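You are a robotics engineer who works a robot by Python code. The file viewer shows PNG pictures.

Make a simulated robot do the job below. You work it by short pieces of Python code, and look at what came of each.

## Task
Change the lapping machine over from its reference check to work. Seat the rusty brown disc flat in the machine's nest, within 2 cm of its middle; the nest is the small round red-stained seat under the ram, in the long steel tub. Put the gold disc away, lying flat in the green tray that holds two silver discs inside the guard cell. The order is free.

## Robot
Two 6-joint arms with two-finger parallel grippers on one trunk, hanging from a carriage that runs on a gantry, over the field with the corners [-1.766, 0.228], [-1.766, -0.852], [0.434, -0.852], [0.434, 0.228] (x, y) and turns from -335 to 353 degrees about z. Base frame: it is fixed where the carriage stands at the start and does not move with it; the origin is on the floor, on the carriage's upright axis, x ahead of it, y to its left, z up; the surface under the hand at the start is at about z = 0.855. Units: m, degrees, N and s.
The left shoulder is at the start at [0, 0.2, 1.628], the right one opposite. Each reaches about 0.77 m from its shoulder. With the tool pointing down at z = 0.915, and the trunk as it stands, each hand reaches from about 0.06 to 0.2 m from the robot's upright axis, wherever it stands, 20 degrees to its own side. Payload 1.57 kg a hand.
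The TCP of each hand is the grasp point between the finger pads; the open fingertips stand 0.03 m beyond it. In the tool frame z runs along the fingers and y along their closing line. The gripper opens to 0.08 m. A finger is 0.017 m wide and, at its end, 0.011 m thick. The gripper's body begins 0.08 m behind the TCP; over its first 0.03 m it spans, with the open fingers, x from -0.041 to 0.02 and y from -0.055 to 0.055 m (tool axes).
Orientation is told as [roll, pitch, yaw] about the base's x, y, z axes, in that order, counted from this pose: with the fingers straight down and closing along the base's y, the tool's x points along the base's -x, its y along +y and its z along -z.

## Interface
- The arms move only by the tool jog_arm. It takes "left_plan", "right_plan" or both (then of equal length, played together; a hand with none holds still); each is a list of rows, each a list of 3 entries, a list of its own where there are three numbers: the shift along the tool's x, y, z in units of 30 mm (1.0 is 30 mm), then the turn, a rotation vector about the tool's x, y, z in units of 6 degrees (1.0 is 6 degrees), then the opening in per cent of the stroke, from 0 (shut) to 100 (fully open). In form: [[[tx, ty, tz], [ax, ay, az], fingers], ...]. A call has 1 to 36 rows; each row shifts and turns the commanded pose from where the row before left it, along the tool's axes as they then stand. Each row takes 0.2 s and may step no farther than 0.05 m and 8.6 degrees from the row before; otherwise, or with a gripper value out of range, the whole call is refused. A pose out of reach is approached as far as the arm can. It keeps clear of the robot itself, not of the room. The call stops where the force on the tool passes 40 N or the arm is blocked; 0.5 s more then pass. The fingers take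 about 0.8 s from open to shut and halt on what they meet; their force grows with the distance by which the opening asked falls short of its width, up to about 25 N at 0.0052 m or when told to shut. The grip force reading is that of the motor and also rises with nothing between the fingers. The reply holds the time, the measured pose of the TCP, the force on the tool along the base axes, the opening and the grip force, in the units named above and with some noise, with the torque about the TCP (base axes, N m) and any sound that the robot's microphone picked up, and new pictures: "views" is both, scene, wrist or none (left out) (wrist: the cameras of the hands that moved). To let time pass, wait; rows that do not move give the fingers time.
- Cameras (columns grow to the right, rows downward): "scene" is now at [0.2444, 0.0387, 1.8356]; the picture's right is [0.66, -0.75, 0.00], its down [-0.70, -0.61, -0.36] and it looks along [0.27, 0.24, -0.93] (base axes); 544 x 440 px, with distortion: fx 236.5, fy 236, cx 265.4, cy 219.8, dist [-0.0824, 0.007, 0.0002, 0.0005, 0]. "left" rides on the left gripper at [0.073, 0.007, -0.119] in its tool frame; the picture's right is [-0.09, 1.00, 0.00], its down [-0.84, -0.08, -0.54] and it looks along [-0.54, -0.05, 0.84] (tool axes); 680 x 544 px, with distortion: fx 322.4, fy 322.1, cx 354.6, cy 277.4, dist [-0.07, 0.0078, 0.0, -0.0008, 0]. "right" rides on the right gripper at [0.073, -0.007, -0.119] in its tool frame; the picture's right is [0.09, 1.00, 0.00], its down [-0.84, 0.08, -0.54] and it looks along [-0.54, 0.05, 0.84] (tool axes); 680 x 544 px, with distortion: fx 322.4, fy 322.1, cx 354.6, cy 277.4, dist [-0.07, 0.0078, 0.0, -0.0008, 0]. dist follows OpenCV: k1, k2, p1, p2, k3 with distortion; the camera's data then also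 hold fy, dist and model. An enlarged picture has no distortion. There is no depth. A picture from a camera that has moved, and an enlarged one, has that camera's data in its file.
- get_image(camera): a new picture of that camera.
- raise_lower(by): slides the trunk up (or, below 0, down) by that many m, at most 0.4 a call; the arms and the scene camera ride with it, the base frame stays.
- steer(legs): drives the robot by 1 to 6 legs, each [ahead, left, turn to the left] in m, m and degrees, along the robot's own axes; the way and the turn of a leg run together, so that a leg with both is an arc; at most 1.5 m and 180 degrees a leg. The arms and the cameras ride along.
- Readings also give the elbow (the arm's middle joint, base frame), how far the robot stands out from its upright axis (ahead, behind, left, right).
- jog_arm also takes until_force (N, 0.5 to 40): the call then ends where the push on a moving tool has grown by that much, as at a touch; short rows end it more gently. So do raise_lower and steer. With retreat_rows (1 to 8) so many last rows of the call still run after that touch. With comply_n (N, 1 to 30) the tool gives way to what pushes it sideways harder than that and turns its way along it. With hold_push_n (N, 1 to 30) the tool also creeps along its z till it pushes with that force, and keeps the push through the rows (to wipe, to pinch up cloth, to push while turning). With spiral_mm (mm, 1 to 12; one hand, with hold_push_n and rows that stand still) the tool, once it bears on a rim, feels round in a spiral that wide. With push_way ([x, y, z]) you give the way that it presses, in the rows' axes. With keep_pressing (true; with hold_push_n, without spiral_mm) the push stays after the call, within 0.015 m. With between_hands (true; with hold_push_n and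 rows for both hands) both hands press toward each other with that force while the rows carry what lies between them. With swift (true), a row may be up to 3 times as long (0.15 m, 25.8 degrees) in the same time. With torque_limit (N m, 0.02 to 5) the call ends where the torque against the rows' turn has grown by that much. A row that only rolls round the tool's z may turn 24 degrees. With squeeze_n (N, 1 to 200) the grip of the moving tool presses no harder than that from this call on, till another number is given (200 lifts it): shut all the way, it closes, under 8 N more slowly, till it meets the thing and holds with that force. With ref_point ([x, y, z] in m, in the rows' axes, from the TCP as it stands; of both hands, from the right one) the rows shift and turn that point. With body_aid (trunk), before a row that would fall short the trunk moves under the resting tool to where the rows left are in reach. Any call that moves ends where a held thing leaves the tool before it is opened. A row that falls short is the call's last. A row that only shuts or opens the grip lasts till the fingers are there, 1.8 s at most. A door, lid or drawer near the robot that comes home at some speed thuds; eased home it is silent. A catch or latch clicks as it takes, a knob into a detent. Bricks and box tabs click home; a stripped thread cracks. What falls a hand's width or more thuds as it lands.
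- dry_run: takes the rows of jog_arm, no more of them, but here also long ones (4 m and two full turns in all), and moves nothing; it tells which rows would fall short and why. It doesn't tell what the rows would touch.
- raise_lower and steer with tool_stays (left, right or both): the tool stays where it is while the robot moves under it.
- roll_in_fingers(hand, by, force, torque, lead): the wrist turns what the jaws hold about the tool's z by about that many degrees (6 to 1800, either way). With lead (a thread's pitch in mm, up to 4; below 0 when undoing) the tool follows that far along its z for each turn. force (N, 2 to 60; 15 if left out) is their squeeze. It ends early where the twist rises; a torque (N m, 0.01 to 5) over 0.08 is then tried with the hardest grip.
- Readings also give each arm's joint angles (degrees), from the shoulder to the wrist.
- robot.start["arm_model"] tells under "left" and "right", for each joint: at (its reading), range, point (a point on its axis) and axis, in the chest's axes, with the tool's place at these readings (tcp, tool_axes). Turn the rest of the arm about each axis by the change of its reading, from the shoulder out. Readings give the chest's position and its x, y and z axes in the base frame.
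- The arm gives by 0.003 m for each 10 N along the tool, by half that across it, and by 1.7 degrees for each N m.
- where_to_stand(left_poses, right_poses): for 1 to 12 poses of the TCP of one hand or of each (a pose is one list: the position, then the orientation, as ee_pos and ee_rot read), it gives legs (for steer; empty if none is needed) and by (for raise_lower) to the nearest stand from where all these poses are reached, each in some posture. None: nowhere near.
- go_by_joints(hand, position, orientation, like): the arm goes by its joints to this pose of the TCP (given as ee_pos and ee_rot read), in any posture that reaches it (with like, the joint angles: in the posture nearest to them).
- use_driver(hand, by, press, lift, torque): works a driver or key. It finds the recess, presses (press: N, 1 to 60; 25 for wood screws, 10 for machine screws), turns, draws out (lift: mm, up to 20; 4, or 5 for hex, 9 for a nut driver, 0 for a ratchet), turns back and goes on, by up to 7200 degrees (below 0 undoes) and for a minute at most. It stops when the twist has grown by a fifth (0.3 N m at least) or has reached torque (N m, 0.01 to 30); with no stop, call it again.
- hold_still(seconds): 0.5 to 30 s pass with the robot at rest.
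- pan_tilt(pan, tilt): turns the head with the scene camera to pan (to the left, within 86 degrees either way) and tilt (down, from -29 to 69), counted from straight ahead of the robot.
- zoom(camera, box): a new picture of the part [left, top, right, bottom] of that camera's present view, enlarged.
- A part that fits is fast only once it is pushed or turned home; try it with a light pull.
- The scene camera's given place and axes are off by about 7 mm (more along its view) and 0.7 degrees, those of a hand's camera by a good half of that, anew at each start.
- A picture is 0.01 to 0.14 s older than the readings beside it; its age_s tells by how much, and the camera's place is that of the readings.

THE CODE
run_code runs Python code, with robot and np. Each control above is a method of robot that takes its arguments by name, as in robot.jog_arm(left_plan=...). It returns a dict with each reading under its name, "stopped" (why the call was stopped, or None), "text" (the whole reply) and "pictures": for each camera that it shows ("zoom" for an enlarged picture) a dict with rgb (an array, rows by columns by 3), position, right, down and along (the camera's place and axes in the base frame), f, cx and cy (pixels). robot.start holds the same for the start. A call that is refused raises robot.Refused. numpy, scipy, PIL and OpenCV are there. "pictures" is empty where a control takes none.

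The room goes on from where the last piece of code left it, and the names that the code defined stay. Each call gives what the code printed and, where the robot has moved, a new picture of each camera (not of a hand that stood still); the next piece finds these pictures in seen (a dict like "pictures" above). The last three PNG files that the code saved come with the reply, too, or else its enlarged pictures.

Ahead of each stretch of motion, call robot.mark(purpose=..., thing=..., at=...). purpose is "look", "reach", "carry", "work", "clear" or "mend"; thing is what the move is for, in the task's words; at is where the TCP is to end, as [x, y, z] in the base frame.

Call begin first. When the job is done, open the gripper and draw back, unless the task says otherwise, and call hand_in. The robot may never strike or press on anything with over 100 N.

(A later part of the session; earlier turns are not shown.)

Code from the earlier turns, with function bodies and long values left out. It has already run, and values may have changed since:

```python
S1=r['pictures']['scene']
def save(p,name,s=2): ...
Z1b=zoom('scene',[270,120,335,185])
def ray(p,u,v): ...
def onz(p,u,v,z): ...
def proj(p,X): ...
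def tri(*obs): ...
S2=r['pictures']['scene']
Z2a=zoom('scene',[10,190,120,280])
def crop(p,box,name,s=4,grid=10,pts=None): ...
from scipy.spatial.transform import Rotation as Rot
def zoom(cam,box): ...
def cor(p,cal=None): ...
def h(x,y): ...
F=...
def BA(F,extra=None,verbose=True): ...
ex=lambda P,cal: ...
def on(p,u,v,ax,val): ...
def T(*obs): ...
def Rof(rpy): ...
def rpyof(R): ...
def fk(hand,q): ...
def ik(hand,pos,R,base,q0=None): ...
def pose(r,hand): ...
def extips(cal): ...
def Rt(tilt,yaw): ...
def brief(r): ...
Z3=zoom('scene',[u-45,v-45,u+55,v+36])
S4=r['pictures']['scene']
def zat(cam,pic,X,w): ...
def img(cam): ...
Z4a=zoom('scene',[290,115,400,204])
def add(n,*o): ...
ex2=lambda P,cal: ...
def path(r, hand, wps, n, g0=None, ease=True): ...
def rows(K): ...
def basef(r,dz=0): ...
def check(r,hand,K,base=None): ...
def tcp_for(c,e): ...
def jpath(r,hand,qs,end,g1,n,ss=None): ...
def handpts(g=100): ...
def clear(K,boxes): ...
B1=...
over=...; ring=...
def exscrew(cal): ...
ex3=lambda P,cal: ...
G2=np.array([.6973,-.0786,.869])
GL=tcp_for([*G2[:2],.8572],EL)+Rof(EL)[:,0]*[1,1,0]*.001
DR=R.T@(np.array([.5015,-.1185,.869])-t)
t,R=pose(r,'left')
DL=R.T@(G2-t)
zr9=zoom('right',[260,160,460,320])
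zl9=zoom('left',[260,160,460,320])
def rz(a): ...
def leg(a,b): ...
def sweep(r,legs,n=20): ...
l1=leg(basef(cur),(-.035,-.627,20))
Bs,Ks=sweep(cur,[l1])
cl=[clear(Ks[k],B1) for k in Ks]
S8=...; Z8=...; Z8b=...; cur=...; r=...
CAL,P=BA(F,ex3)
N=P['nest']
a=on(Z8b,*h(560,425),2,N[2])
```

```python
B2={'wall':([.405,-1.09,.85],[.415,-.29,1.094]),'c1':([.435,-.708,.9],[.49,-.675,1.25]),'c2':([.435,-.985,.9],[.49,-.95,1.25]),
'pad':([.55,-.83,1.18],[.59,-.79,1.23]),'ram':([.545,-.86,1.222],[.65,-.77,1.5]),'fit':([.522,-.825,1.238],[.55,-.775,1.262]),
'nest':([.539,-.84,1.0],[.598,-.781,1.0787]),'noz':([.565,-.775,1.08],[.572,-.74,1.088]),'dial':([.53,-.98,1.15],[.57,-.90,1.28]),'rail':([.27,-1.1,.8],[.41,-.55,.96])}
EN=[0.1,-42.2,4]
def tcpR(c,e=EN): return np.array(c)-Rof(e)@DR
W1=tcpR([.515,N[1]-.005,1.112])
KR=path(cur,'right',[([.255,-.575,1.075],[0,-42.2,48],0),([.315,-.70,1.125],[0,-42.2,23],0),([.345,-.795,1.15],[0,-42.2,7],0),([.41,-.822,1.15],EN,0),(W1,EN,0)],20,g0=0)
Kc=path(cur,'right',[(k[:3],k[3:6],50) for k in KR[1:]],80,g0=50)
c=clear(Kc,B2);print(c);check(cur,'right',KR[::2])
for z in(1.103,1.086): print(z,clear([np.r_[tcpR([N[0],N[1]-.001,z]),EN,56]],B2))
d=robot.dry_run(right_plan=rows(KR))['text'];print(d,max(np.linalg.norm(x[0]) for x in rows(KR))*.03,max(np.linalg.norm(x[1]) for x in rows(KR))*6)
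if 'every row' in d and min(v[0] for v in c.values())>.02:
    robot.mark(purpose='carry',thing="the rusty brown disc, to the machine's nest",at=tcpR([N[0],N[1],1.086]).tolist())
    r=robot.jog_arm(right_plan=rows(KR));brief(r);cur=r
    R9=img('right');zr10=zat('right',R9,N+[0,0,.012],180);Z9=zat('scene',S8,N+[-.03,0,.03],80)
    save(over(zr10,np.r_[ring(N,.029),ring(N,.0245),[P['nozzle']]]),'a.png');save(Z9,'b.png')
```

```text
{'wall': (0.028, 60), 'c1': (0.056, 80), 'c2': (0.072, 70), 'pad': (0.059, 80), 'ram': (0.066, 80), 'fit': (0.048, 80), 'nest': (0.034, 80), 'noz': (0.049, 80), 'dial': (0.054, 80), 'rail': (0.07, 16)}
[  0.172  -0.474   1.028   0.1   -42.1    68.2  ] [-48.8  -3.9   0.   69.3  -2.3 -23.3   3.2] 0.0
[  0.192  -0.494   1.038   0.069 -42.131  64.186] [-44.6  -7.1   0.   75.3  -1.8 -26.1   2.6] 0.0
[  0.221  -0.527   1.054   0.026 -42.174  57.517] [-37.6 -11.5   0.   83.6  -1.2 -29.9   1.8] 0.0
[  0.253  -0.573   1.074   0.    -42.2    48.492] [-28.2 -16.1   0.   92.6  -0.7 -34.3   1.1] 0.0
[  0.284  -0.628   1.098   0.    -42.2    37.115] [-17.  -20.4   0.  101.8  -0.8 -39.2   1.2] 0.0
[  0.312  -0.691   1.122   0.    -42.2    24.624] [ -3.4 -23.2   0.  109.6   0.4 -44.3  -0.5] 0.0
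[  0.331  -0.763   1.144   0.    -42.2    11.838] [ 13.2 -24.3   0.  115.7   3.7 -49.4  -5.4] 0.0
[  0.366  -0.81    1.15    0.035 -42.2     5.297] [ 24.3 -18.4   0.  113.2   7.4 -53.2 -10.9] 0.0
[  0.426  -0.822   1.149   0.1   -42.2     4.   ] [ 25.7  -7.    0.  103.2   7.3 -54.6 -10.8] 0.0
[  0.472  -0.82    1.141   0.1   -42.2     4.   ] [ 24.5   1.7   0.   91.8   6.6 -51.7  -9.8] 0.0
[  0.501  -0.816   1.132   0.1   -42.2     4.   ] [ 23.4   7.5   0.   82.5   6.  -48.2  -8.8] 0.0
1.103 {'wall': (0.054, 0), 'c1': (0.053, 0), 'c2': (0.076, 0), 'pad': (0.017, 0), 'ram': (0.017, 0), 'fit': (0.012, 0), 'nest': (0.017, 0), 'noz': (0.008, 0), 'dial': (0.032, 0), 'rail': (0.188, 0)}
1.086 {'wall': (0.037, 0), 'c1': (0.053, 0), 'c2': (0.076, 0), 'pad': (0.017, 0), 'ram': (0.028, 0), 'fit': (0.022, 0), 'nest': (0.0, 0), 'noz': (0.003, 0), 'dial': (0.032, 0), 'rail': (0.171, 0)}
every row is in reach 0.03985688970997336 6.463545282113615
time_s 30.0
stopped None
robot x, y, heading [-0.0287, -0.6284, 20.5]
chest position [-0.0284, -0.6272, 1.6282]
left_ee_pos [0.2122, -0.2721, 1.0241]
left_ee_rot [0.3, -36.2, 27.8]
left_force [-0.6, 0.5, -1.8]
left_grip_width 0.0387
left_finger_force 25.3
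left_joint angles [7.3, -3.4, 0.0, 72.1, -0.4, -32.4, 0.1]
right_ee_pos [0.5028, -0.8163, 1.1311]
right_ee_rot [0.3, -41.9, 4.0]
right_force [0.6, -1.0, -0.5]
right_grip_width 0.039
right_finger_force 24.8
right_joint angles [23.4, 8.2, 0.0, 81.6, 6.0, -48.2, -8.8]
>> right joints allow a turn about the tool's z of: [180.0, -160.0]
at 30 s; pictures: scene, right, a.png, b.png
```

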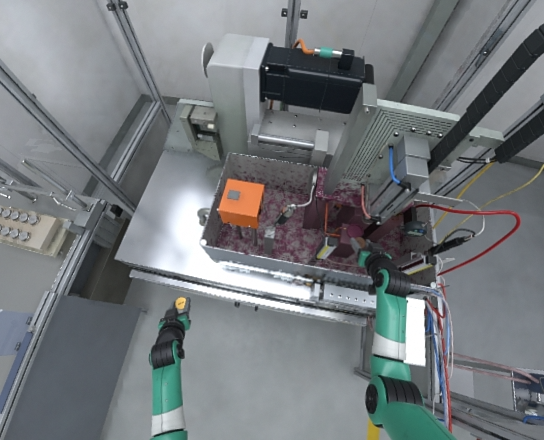

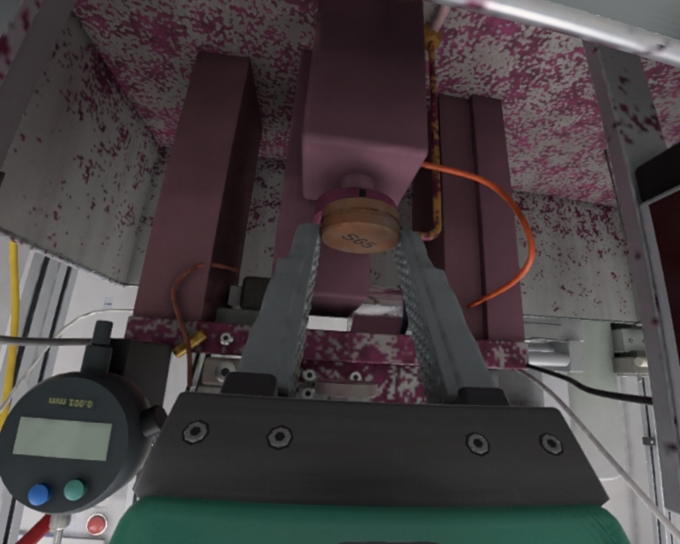

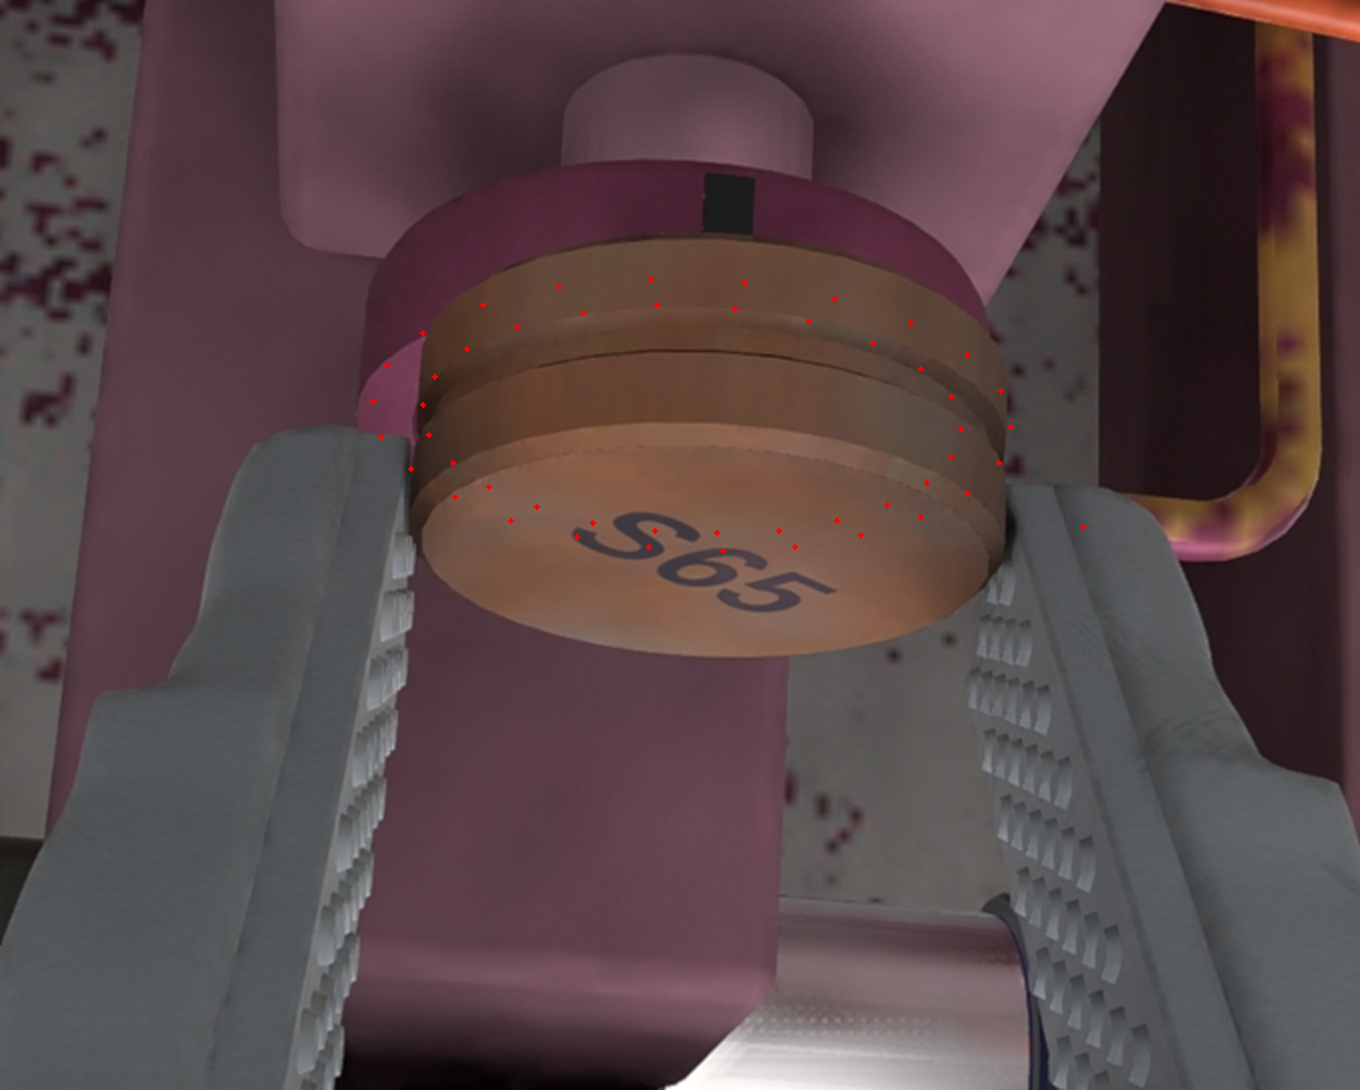

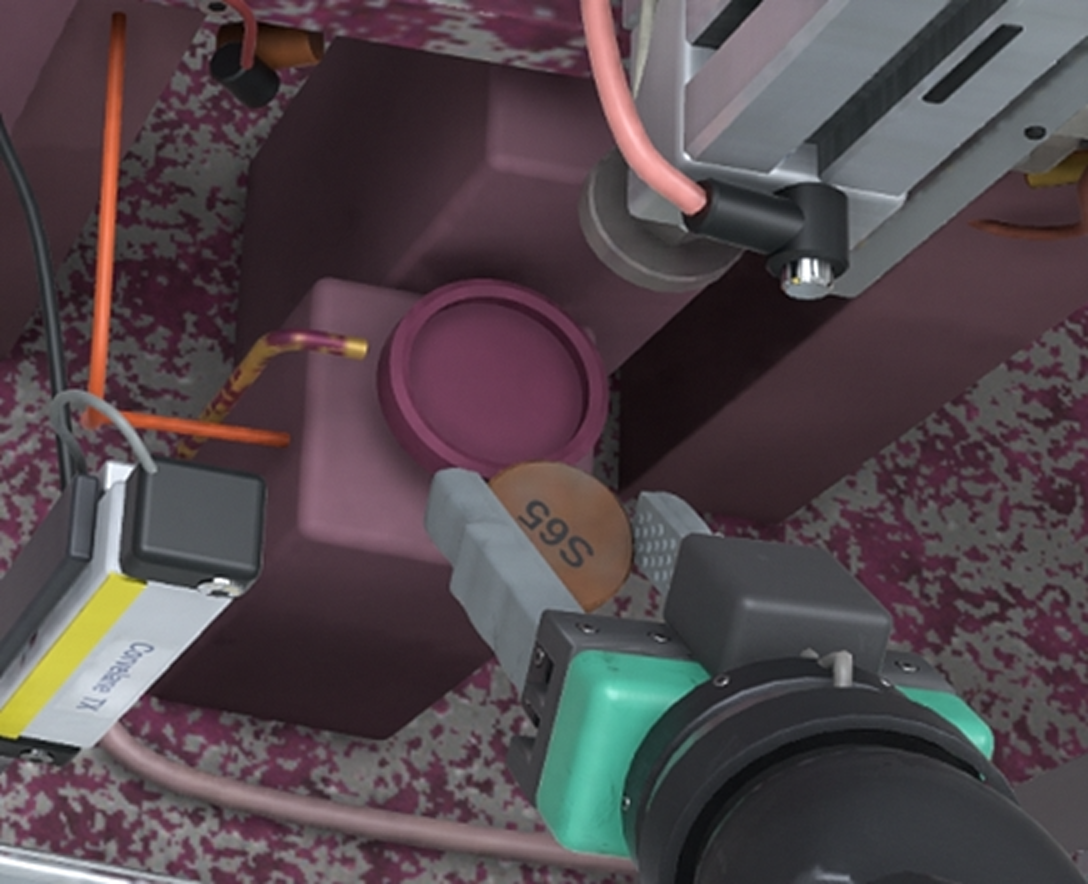

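```python
t,R=pose(cur,'right');Dm=T((Z9,*h(559,534)),(zr10,*h(708,562)));print(Dm,t+R@DR)
uv=proj(cor(zr10),N)[0];Nm=T((Z9,*h(499,380)),(zr10,uv[0]-6,uv[1]-3));print(Nm,N)
off=Dm[0]-(t+R@DR);print(off)
NT=Nm[0]-off+[0,-.0007,0];print(NT)
KR=path(cur,'right',[(tcpR(NT+[-.012,-.001,.025]),EN,0),(tcpR(NT+[0,0,.018]),EN,0)],6,g0=0)
Kc=KR.copy();Kc[:,6]=50;print(clear(Kc,B2))
if np.linalg.norm(NT-N)<.005:
    r=robot.jog_arm(right_plan=rows(KR));brief(r);cur=r
    zr11=zoom('right',[270,150,450,294]);Z10=zat('scene',S8,N+[-.01,0,.03],60)
    save(over(zr11,np.r_[ring(Nm[0],.029),ring(Nm[0],.0245),[P['nozzle']]]),'a.png');save(Z10,'b.png')
```

```text
(array([ 0.5152, -0.8162,  1.1125]), [0.0002, 0.0002]) [ 0.5164 -0.8162  1.1105]
(array([ 0.5702, -0.8118,  1.0776]), [0.0, 0.0]) [ 0.5688 -0.8108  1.0787]
[-0.0012  0.      0.002 ]
[ 0.5714 -0.8125  1.0756]
{'wall': (0.045, 6), 'c1': (0.054, 6), 'c2': (0.073, 0), 'pad': (0.015, 6), 'ram': (0.022, 6), 'fit': (0.017, 6), 'nest': (0.007, 6), 'noz': (0.006, 6), 'dial': (0.031, 6), 'rail': (0.177, 0)}
time_s 31.6
stopped None
robot x, y, heading [-0.0287, -0.6284, 20.5]
chest position [-0.0285, -0.6272, 1.6282]
left_ee_pos [0.2121, -0.2721, 1.0241]
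left_ee_rot [0.3, -36.2, 27.8]
left_force [-0.4, 0.1, -1.4]
left_grip_width 0.0387
left_finger_force 24.6
left_joint angles [7.3, -3.4, 0.0, 72.1, -0.4, -32.4, 0.1]
right_ee_pos [0.5572, -0.8121, 1.1151]
right_ee_rot [-0.4, -42.5, 4.4]
right_force [-0.5, 1.4, -2.2]
right_grip_width 0.039
right_finger_force 24.7
right_joint angles [22.3, 20.5, 0.0, 59.4, 5.8, -37.7, -8.9]
>> right joints allow a turn about the tool's z of: [180.0, -160.0]
at 32 s; pictures: scene, right, a.png, b.png
```

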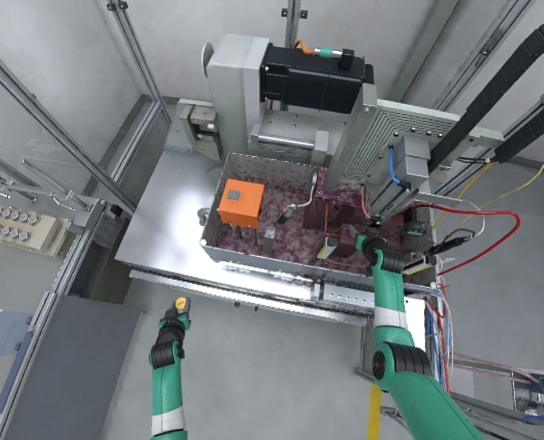

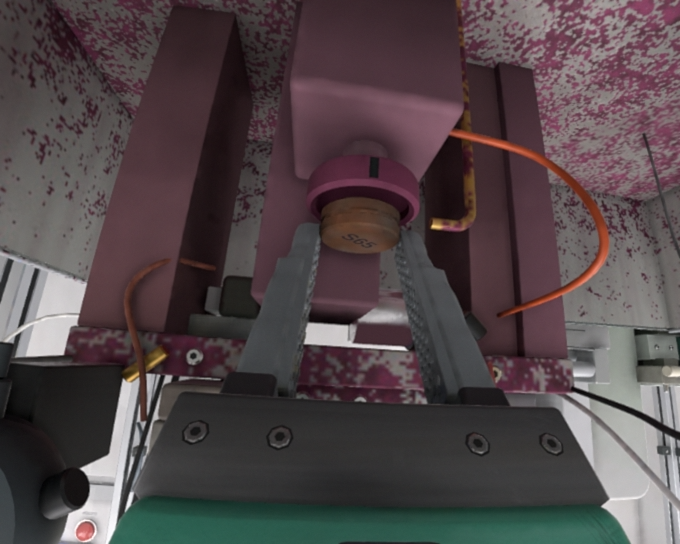

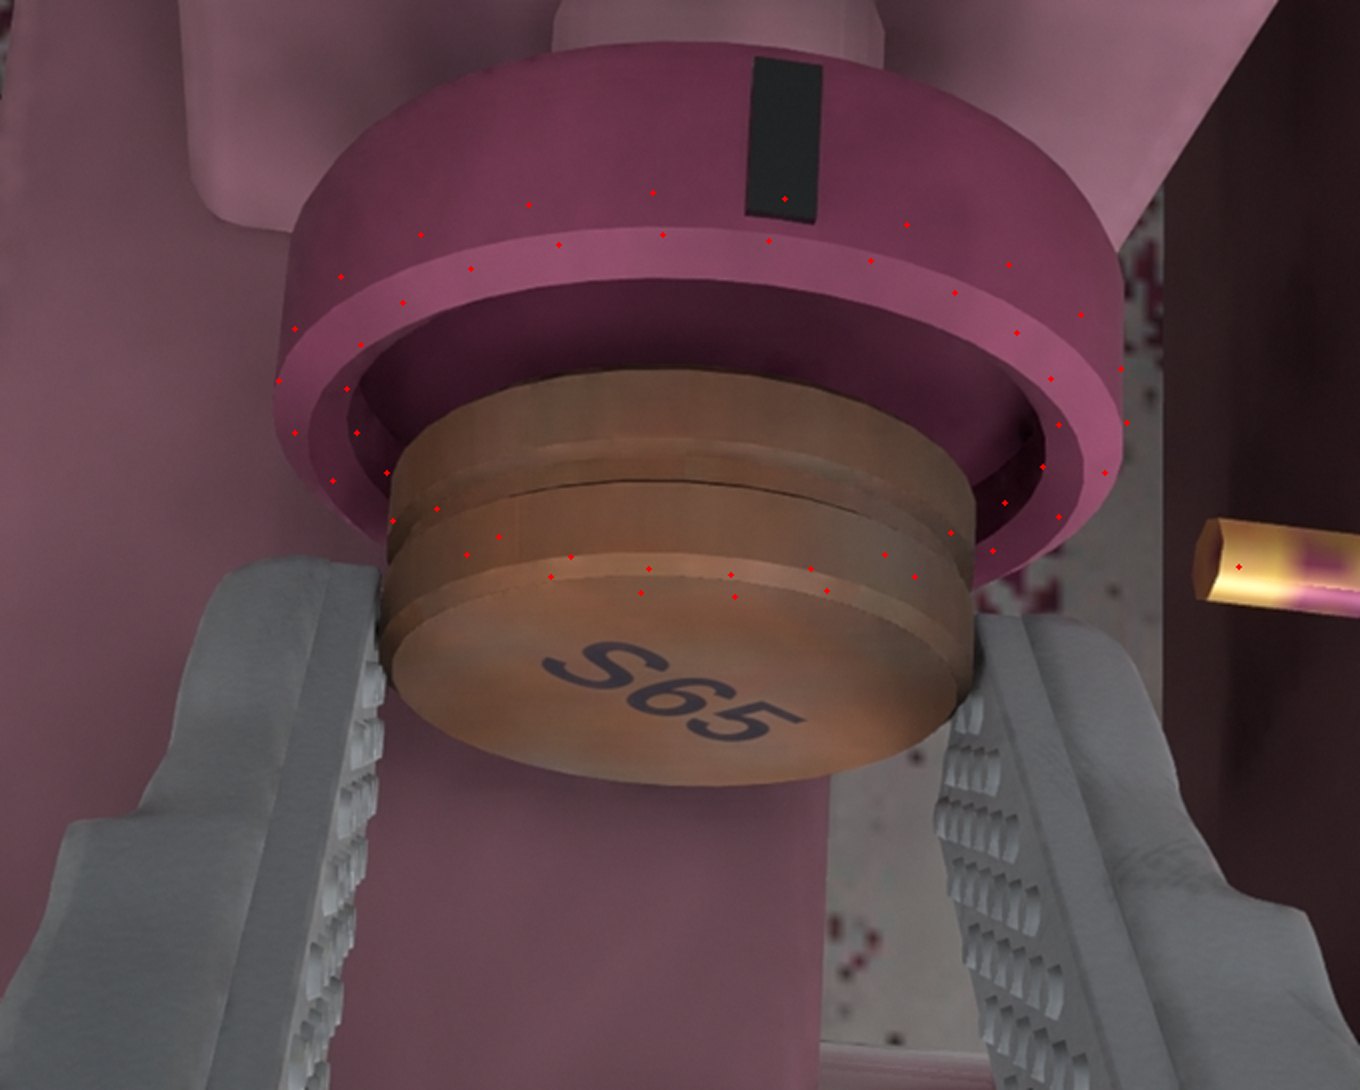

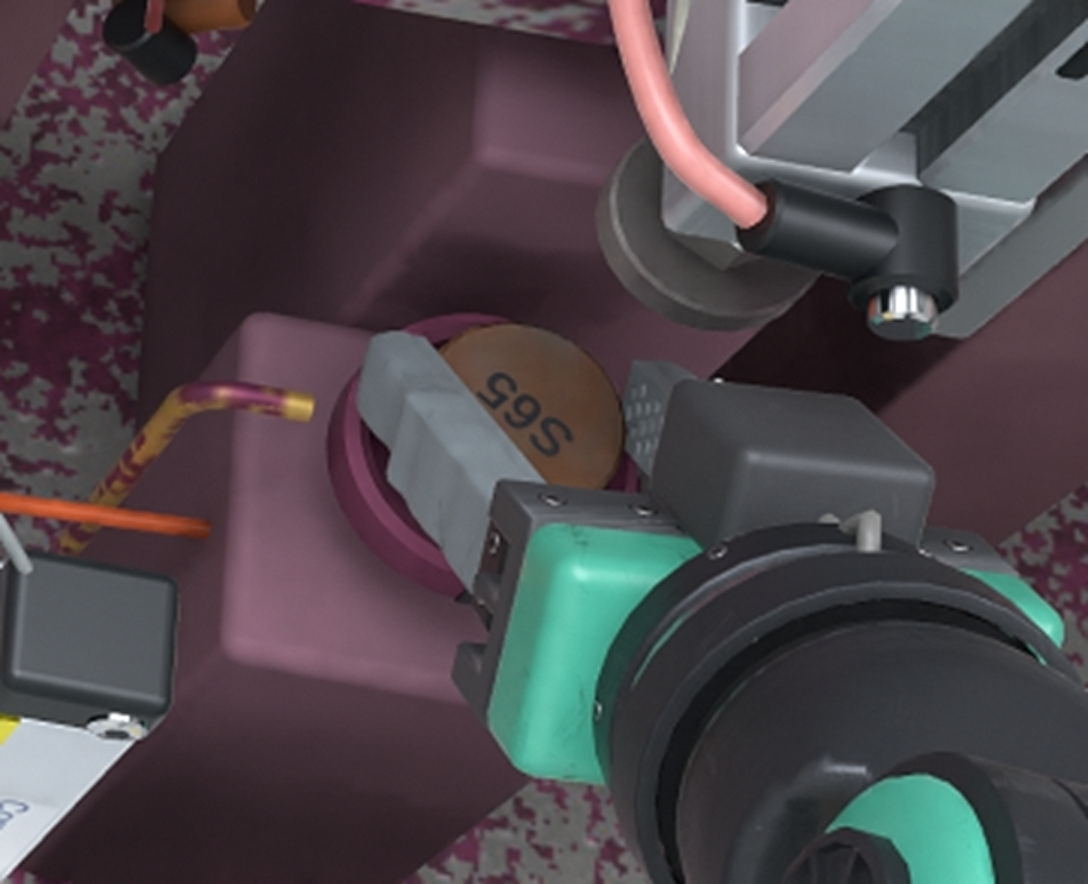

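```python
Dm=T((Z10,*h(525,413)),(zr11,*h(677,692)));uv=proj(cor(zr11),Nm[0])[0];Nm2=T((Z9,*h(499,380)),(zr11,uv[0]-2,uv[1]+10));print(Dm,Nm2)
d=Nm2[0]-Dm[0];print(d)
if np.linalg.norm(d[:2])<.004:
    p=np.array(cur['right_ee_pos']);dz=d[2]+.004
    KR=path(cur,'right',[(p+[d[0],d[1]-.0005,dz*.35],cur['right_ee_rot'],0),(p+[d[0],d[1]-.0005,dz],cur['right_ee_rot'],0)],7,g0=0,ease=False)
    r=robot.jog_arm(right_plan=rows(KR),until_force=2.5);brief(r);cur=r;print(KR[-1])
    zr12=zoom('right',[270,150,450,294]);Z11=zat('scene',S8,N+[-.01,0,.03],60)
    save(zr12,'a.png');save(Z11,'b.png')
```

```text
(array([ 0.5704, -0.8121,  1.0968]), [0.0006, 0.0006]) (array([ 0.5697, -0.8117,  1.0791]), [0.0004, 0.0004])
[-0.0007  0.0004 -0.0177]
time_s 33.4
stopped stopped in row 6 (right hand): the force on the tool changed by as much as was asked; the commanded pose now lies on the row's line, as far along as the tool got
robot x, y, heading [-0.0287, -0.6284, 20.5]
chest position [-0.0284, -0.6272, 1.6282]
left_ee_pos [0.2123, -0.272, 1.0241]
left_ee_rot [0.3, -36.2, 27.8]
left_force [0.0, 0.1, -1.5]
left_grip_width 0.0387
left_finger_force 25.2
left_joint angles [7.3, -3.4, 0.0, 72.1, -0.4, -32.4, 0.1]
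right_ee_pos [0.5566, -0.8114, 1.1069]
right_ee_rot [-0.2, -42.5, 4.3]
right_force [1.4, -0.3, -0.6]
right_grip_width 0.039
right_finger_force 23.7
right_joint angles [22.3, 21.3, 0.0, 56.2, 6.1, -35.2, -9.2]
>> right joints allow a turn about the tool's z of: [180.0, -160.0]
>> stopped in row 6 (right hand): the force on the tool changed by as much as was asked; the commanded pose now lies on the row's line, as far along as the tool got
[  0.5565  -0.8122   1.1014  -0.4    -42.5      4.4      0.    ]
at 33 s; pictures: scene, right, a.png, b.png
```

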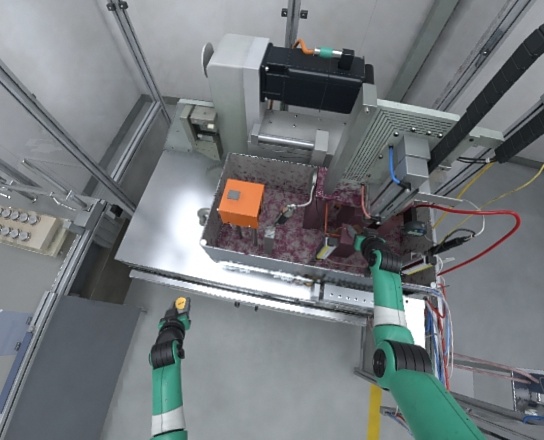

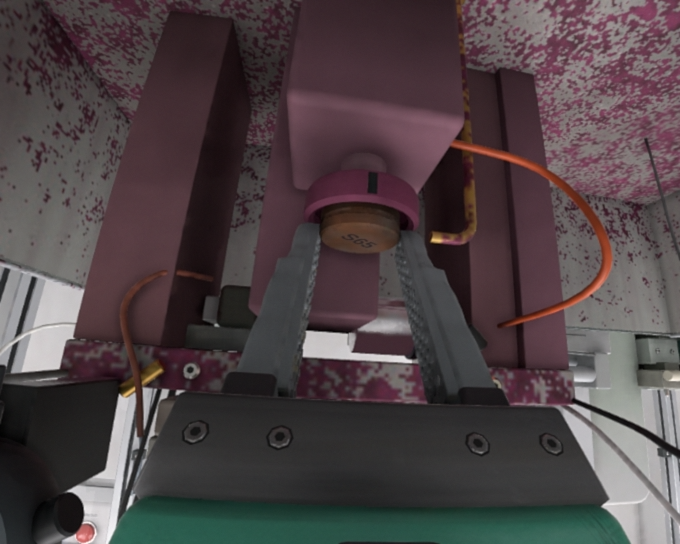

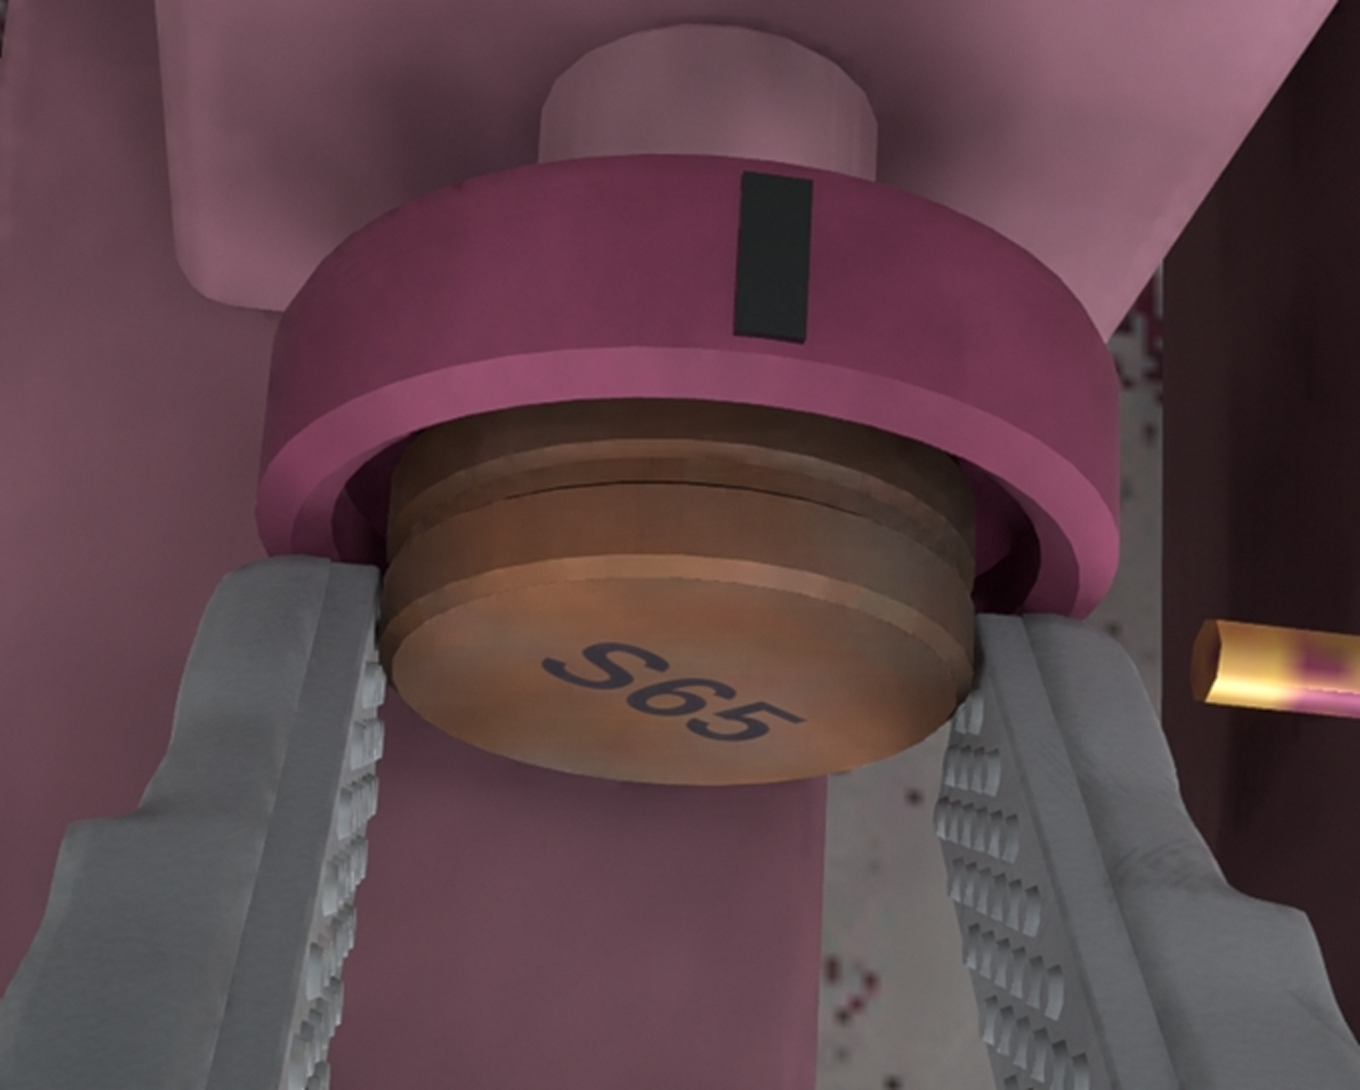

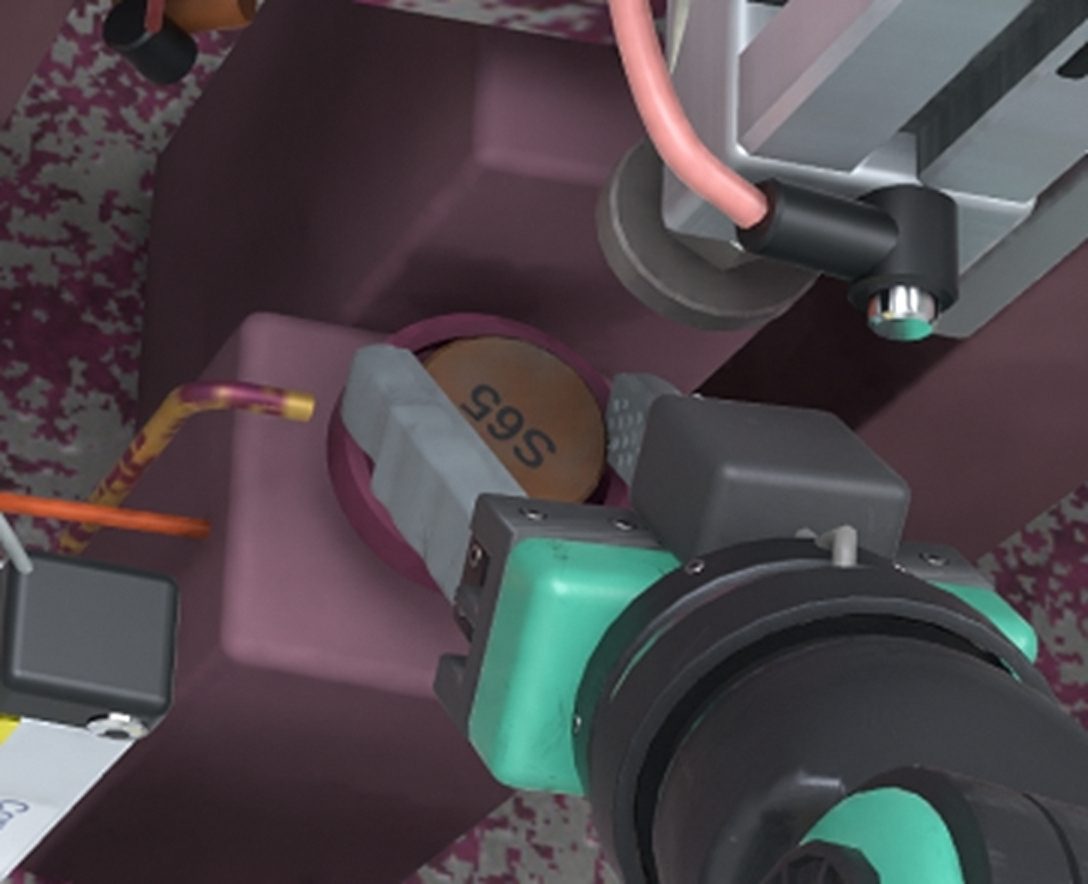

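```python
p=np.array(cur['right_ee_pos']);e=cur['right_ee_rot']
KR=path(cur,'right',[(p+[-.008,-.0005,.008],e,59),(p+[-.055,-.004,.024],e,60),([.41,-.82,1.145],[0,-43,4],70),([.32,-.79,1.13],[0,-42,6],75)],10,g0=59)
print(clear(KR,B2));rw=[[[0,0,0],[0,0,0],59]]*2+rows(KR)
d=robot.dry_run(right_plan=rw)['text'];print(d)
if 'every row' in d:
    robot.mark(purpose='clear',thing='the rusty brown disc',at=KR[-1,:3].tolist())
    r=robot.jog_arm(right_plan=rw);brief(r);cur=r
    R10=img('right');zr13=zat('right',R10,N,110);Z12=zat('scene',S8,N,60)
    save(zr13,'a.png',1.5);save(Z12,'b.png')
```

```text
{'wall': (0.023, 6), 'c1': (0.053, 1), 'c2': (0.075, 3), 'pad': (0.016, 0), 'ram': (0.027, 0), 'fit': (0.022, 0), 'nest': (0.0, 0), 'noz': (0.001, 0), 'dial': (0.032, 0), 'rail': (0.142, 10)}
every row is in reach
time_s 36.8
stopped None
robot x, y, heading [-0.0287, -0.6284, 20.5]
chest position [-0.0284, -0.6272, 1.6282]
left_ee_pos [0.2122, -0.2721, 1.0242]
left_ee_rot [0.3, -36.2, 27.8]
left_force [0.9, 0.4, -2.2]
left_grip_width 0.0387
left_finger_force 24.8
left_joint angles [7.3, -3.4, 0.0, 72.1, -0.4, -32.4, 0.1]
right_ee_pos [0.3198, -0.7903, 1.1311]
right_ee_rot [-0.1, -42.1, 6.1]
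right_force [0.4, 1.2, 0.2]
right_grip_width 0.0593
right_finger_force 0.0
right_joint angles [17.1, -26.6, 0.0, 114.1, 1.9, -45.4, -3.0]
>> right joints allow a turn about the tool's z of: [170.0, -170.0]
at 37 s; pictures: scene, right, a.png, b.png
```

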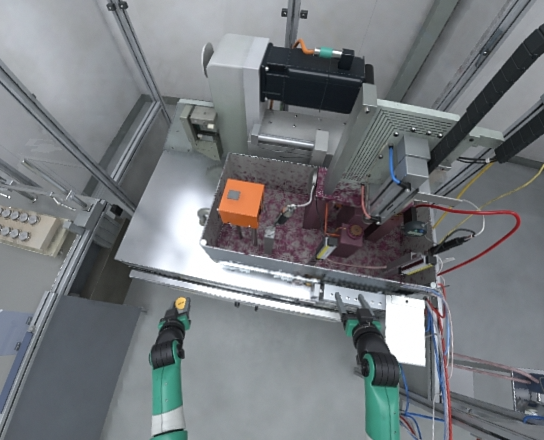

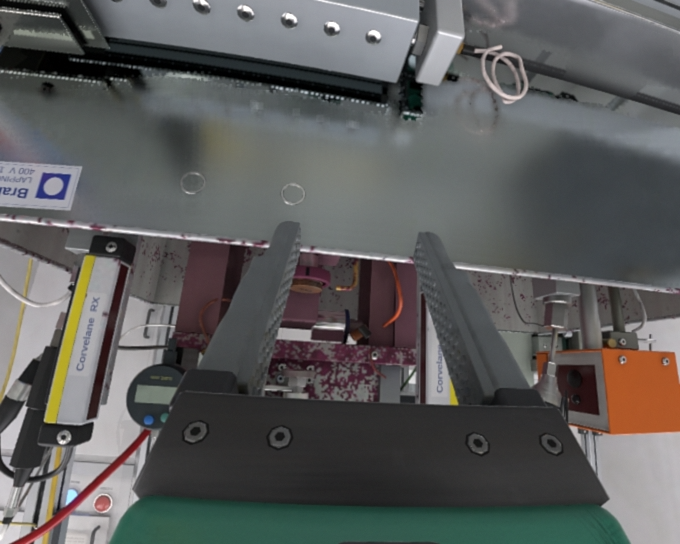

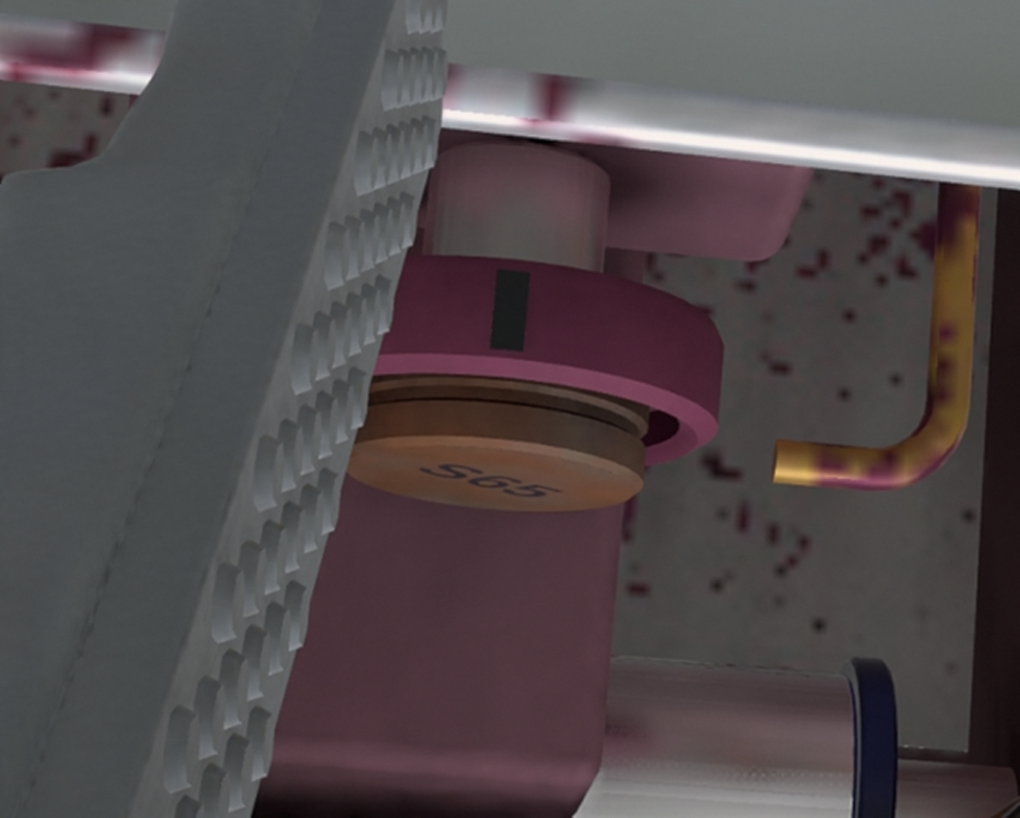

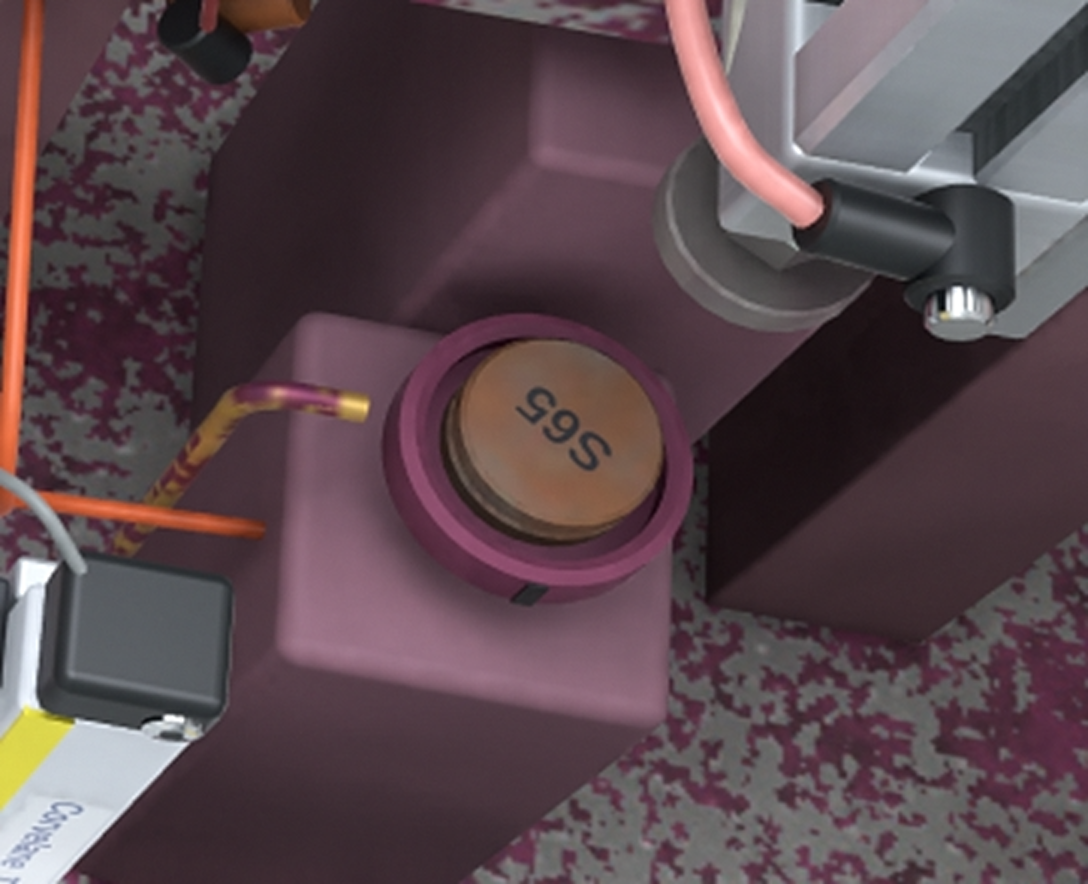

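```python
print('brown top',T((Z12,*h(563,429)),(zr13,489/1.5,480/1.5)),Nm2)
robot.mark(purpose='look',thing='the green tray',at=cur['left_ee_pos'])
r=robot.pan_tilt(pan=80,tilt=42);cur=r;S9=r['pictures']['scene'];S9['cam']='scene'
Z13=zat('scene',S9,[-.65,.5,.9],130);save(S9,'a.png');save(Z13,'b.png')
```

```text
brown top (array([ 0.5708, -0.8124,  1.0873]), [0.0008, 0.0008]) (array([ 0.5697, -0.8117,  1.0791]), [0.0004, 0.0004])
at 39 s; pictures: scene, a.png, b.png
```

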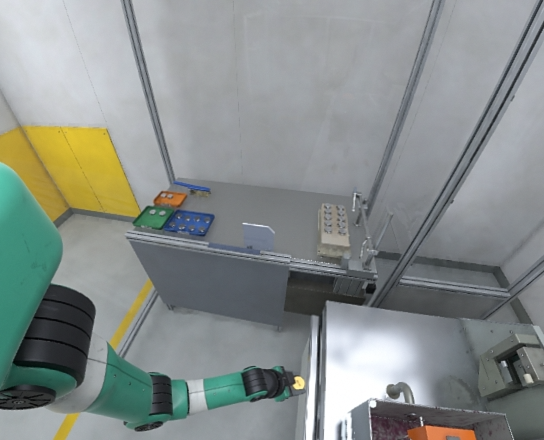

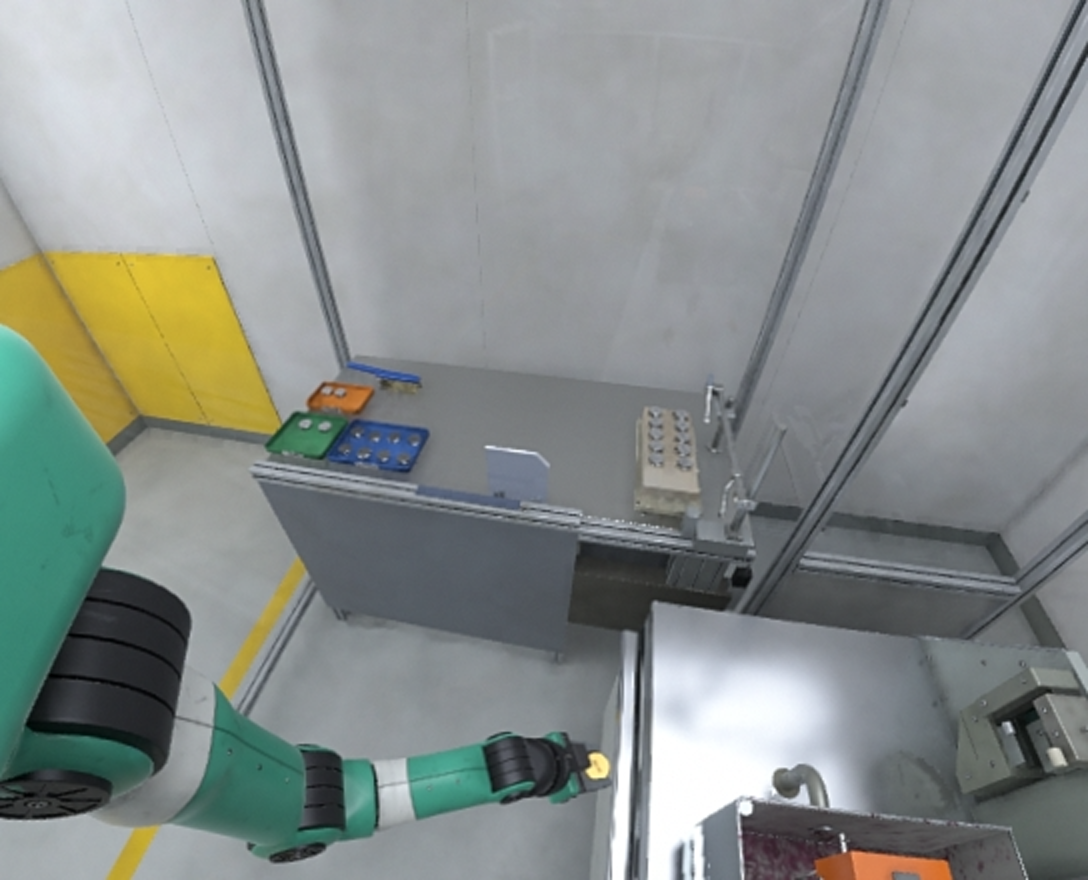

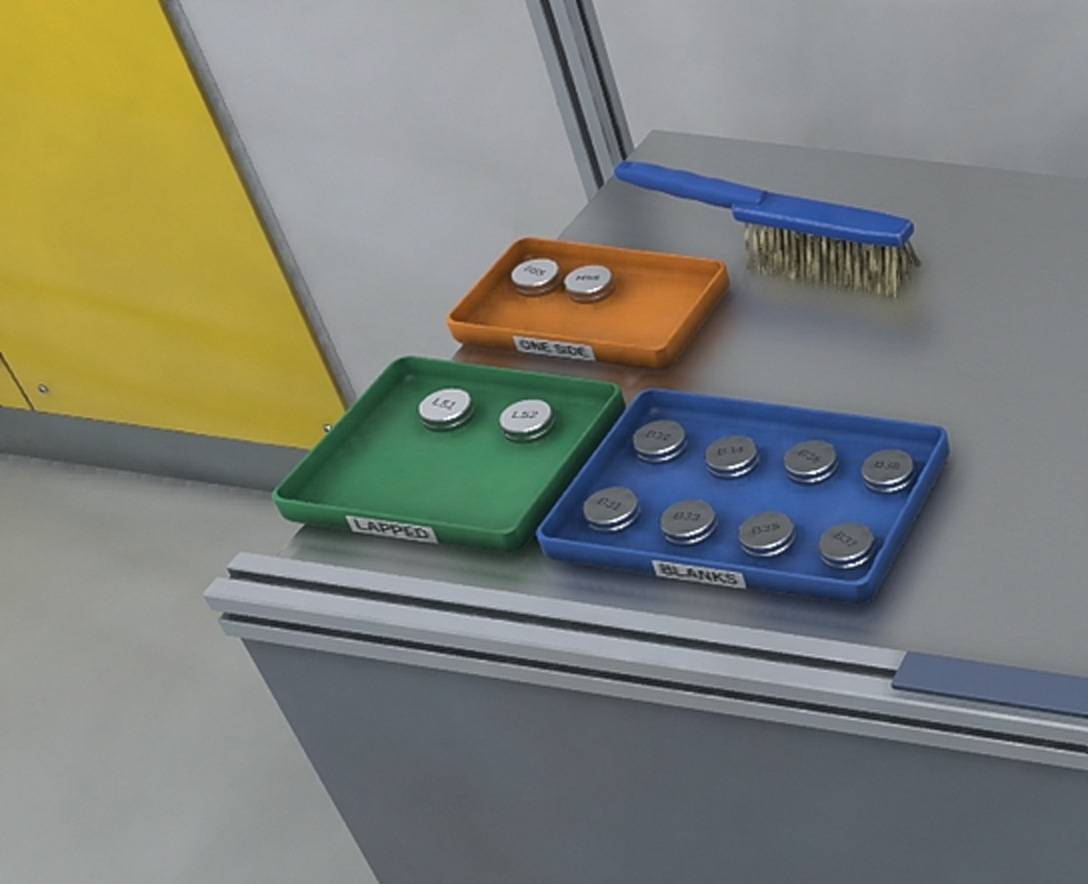

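```python
a=T((Z13,*h(274,495)),(Z2a,*h(163,480)));b=T((Z13,*h(520,534)),(Z2a,*h(555,461)));print(a,b)
print('profile',T((Z13,*h(229,569)),(Z2a,*h(139,630))),T((Z13,*h(241,552)),(Z2a,*h(148,597))))
zt=b[0][2]
print([on(Z13,*h(*uv),2,zt) for uv in[(402,356),(622,383)]],[on(Z13,*h(*uv),2,zt-.004) for uv in[(444,405),(525,416)]])
print('plate',T((S9,268,225.5),(S2,201,222.5)),T((S9,274.5,231.5),(S2,213,225.5)),on(S9,243,223,1,.32))
print('floor profile',on(S9,156,292,2,0),on(S9,120,355,2,0),'back post',on(S9,172,181,2,.88))
Z14=zoom('scene',[60,0,330,220]);save(Z14,'a.png')
```

```text
(array([-0.8298,  0.3951,  0.9145]), [0.0003, 0.0003]) (array([-0.6267,  0.3882,  0.9208]), [0.0028, 0.0028])
profile (array([-0.8128,  0.3169,  0.9163]), [0.0003, 0.0003]) (array([-0.8139,  0.3333,  0.9171]), [0.0002, 0.0002])
[array([-0.8229,  0.5602,  0.9208]), array([-0.632 ,  0.5625,  0.9208])] [array([-0.76  ,  0.514 ,  0.9168]), array([-0.6906,  0.5139,  0.9168])]
plate (array([0.0144, 0.3561, 1.0814]), [0.002, 0.002]) (array([0.0484, 0.3554, 1.0471]), [0.0027, 0.0027]) [-0.102   0.32    1.1111]
floor profile [-1.0036  0.4395 -0.    ] [-1.008  -0.1168  0.    ] back post [-0.8437  0.9235  0.88  ]
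at 39 s; pictures: a.png
```

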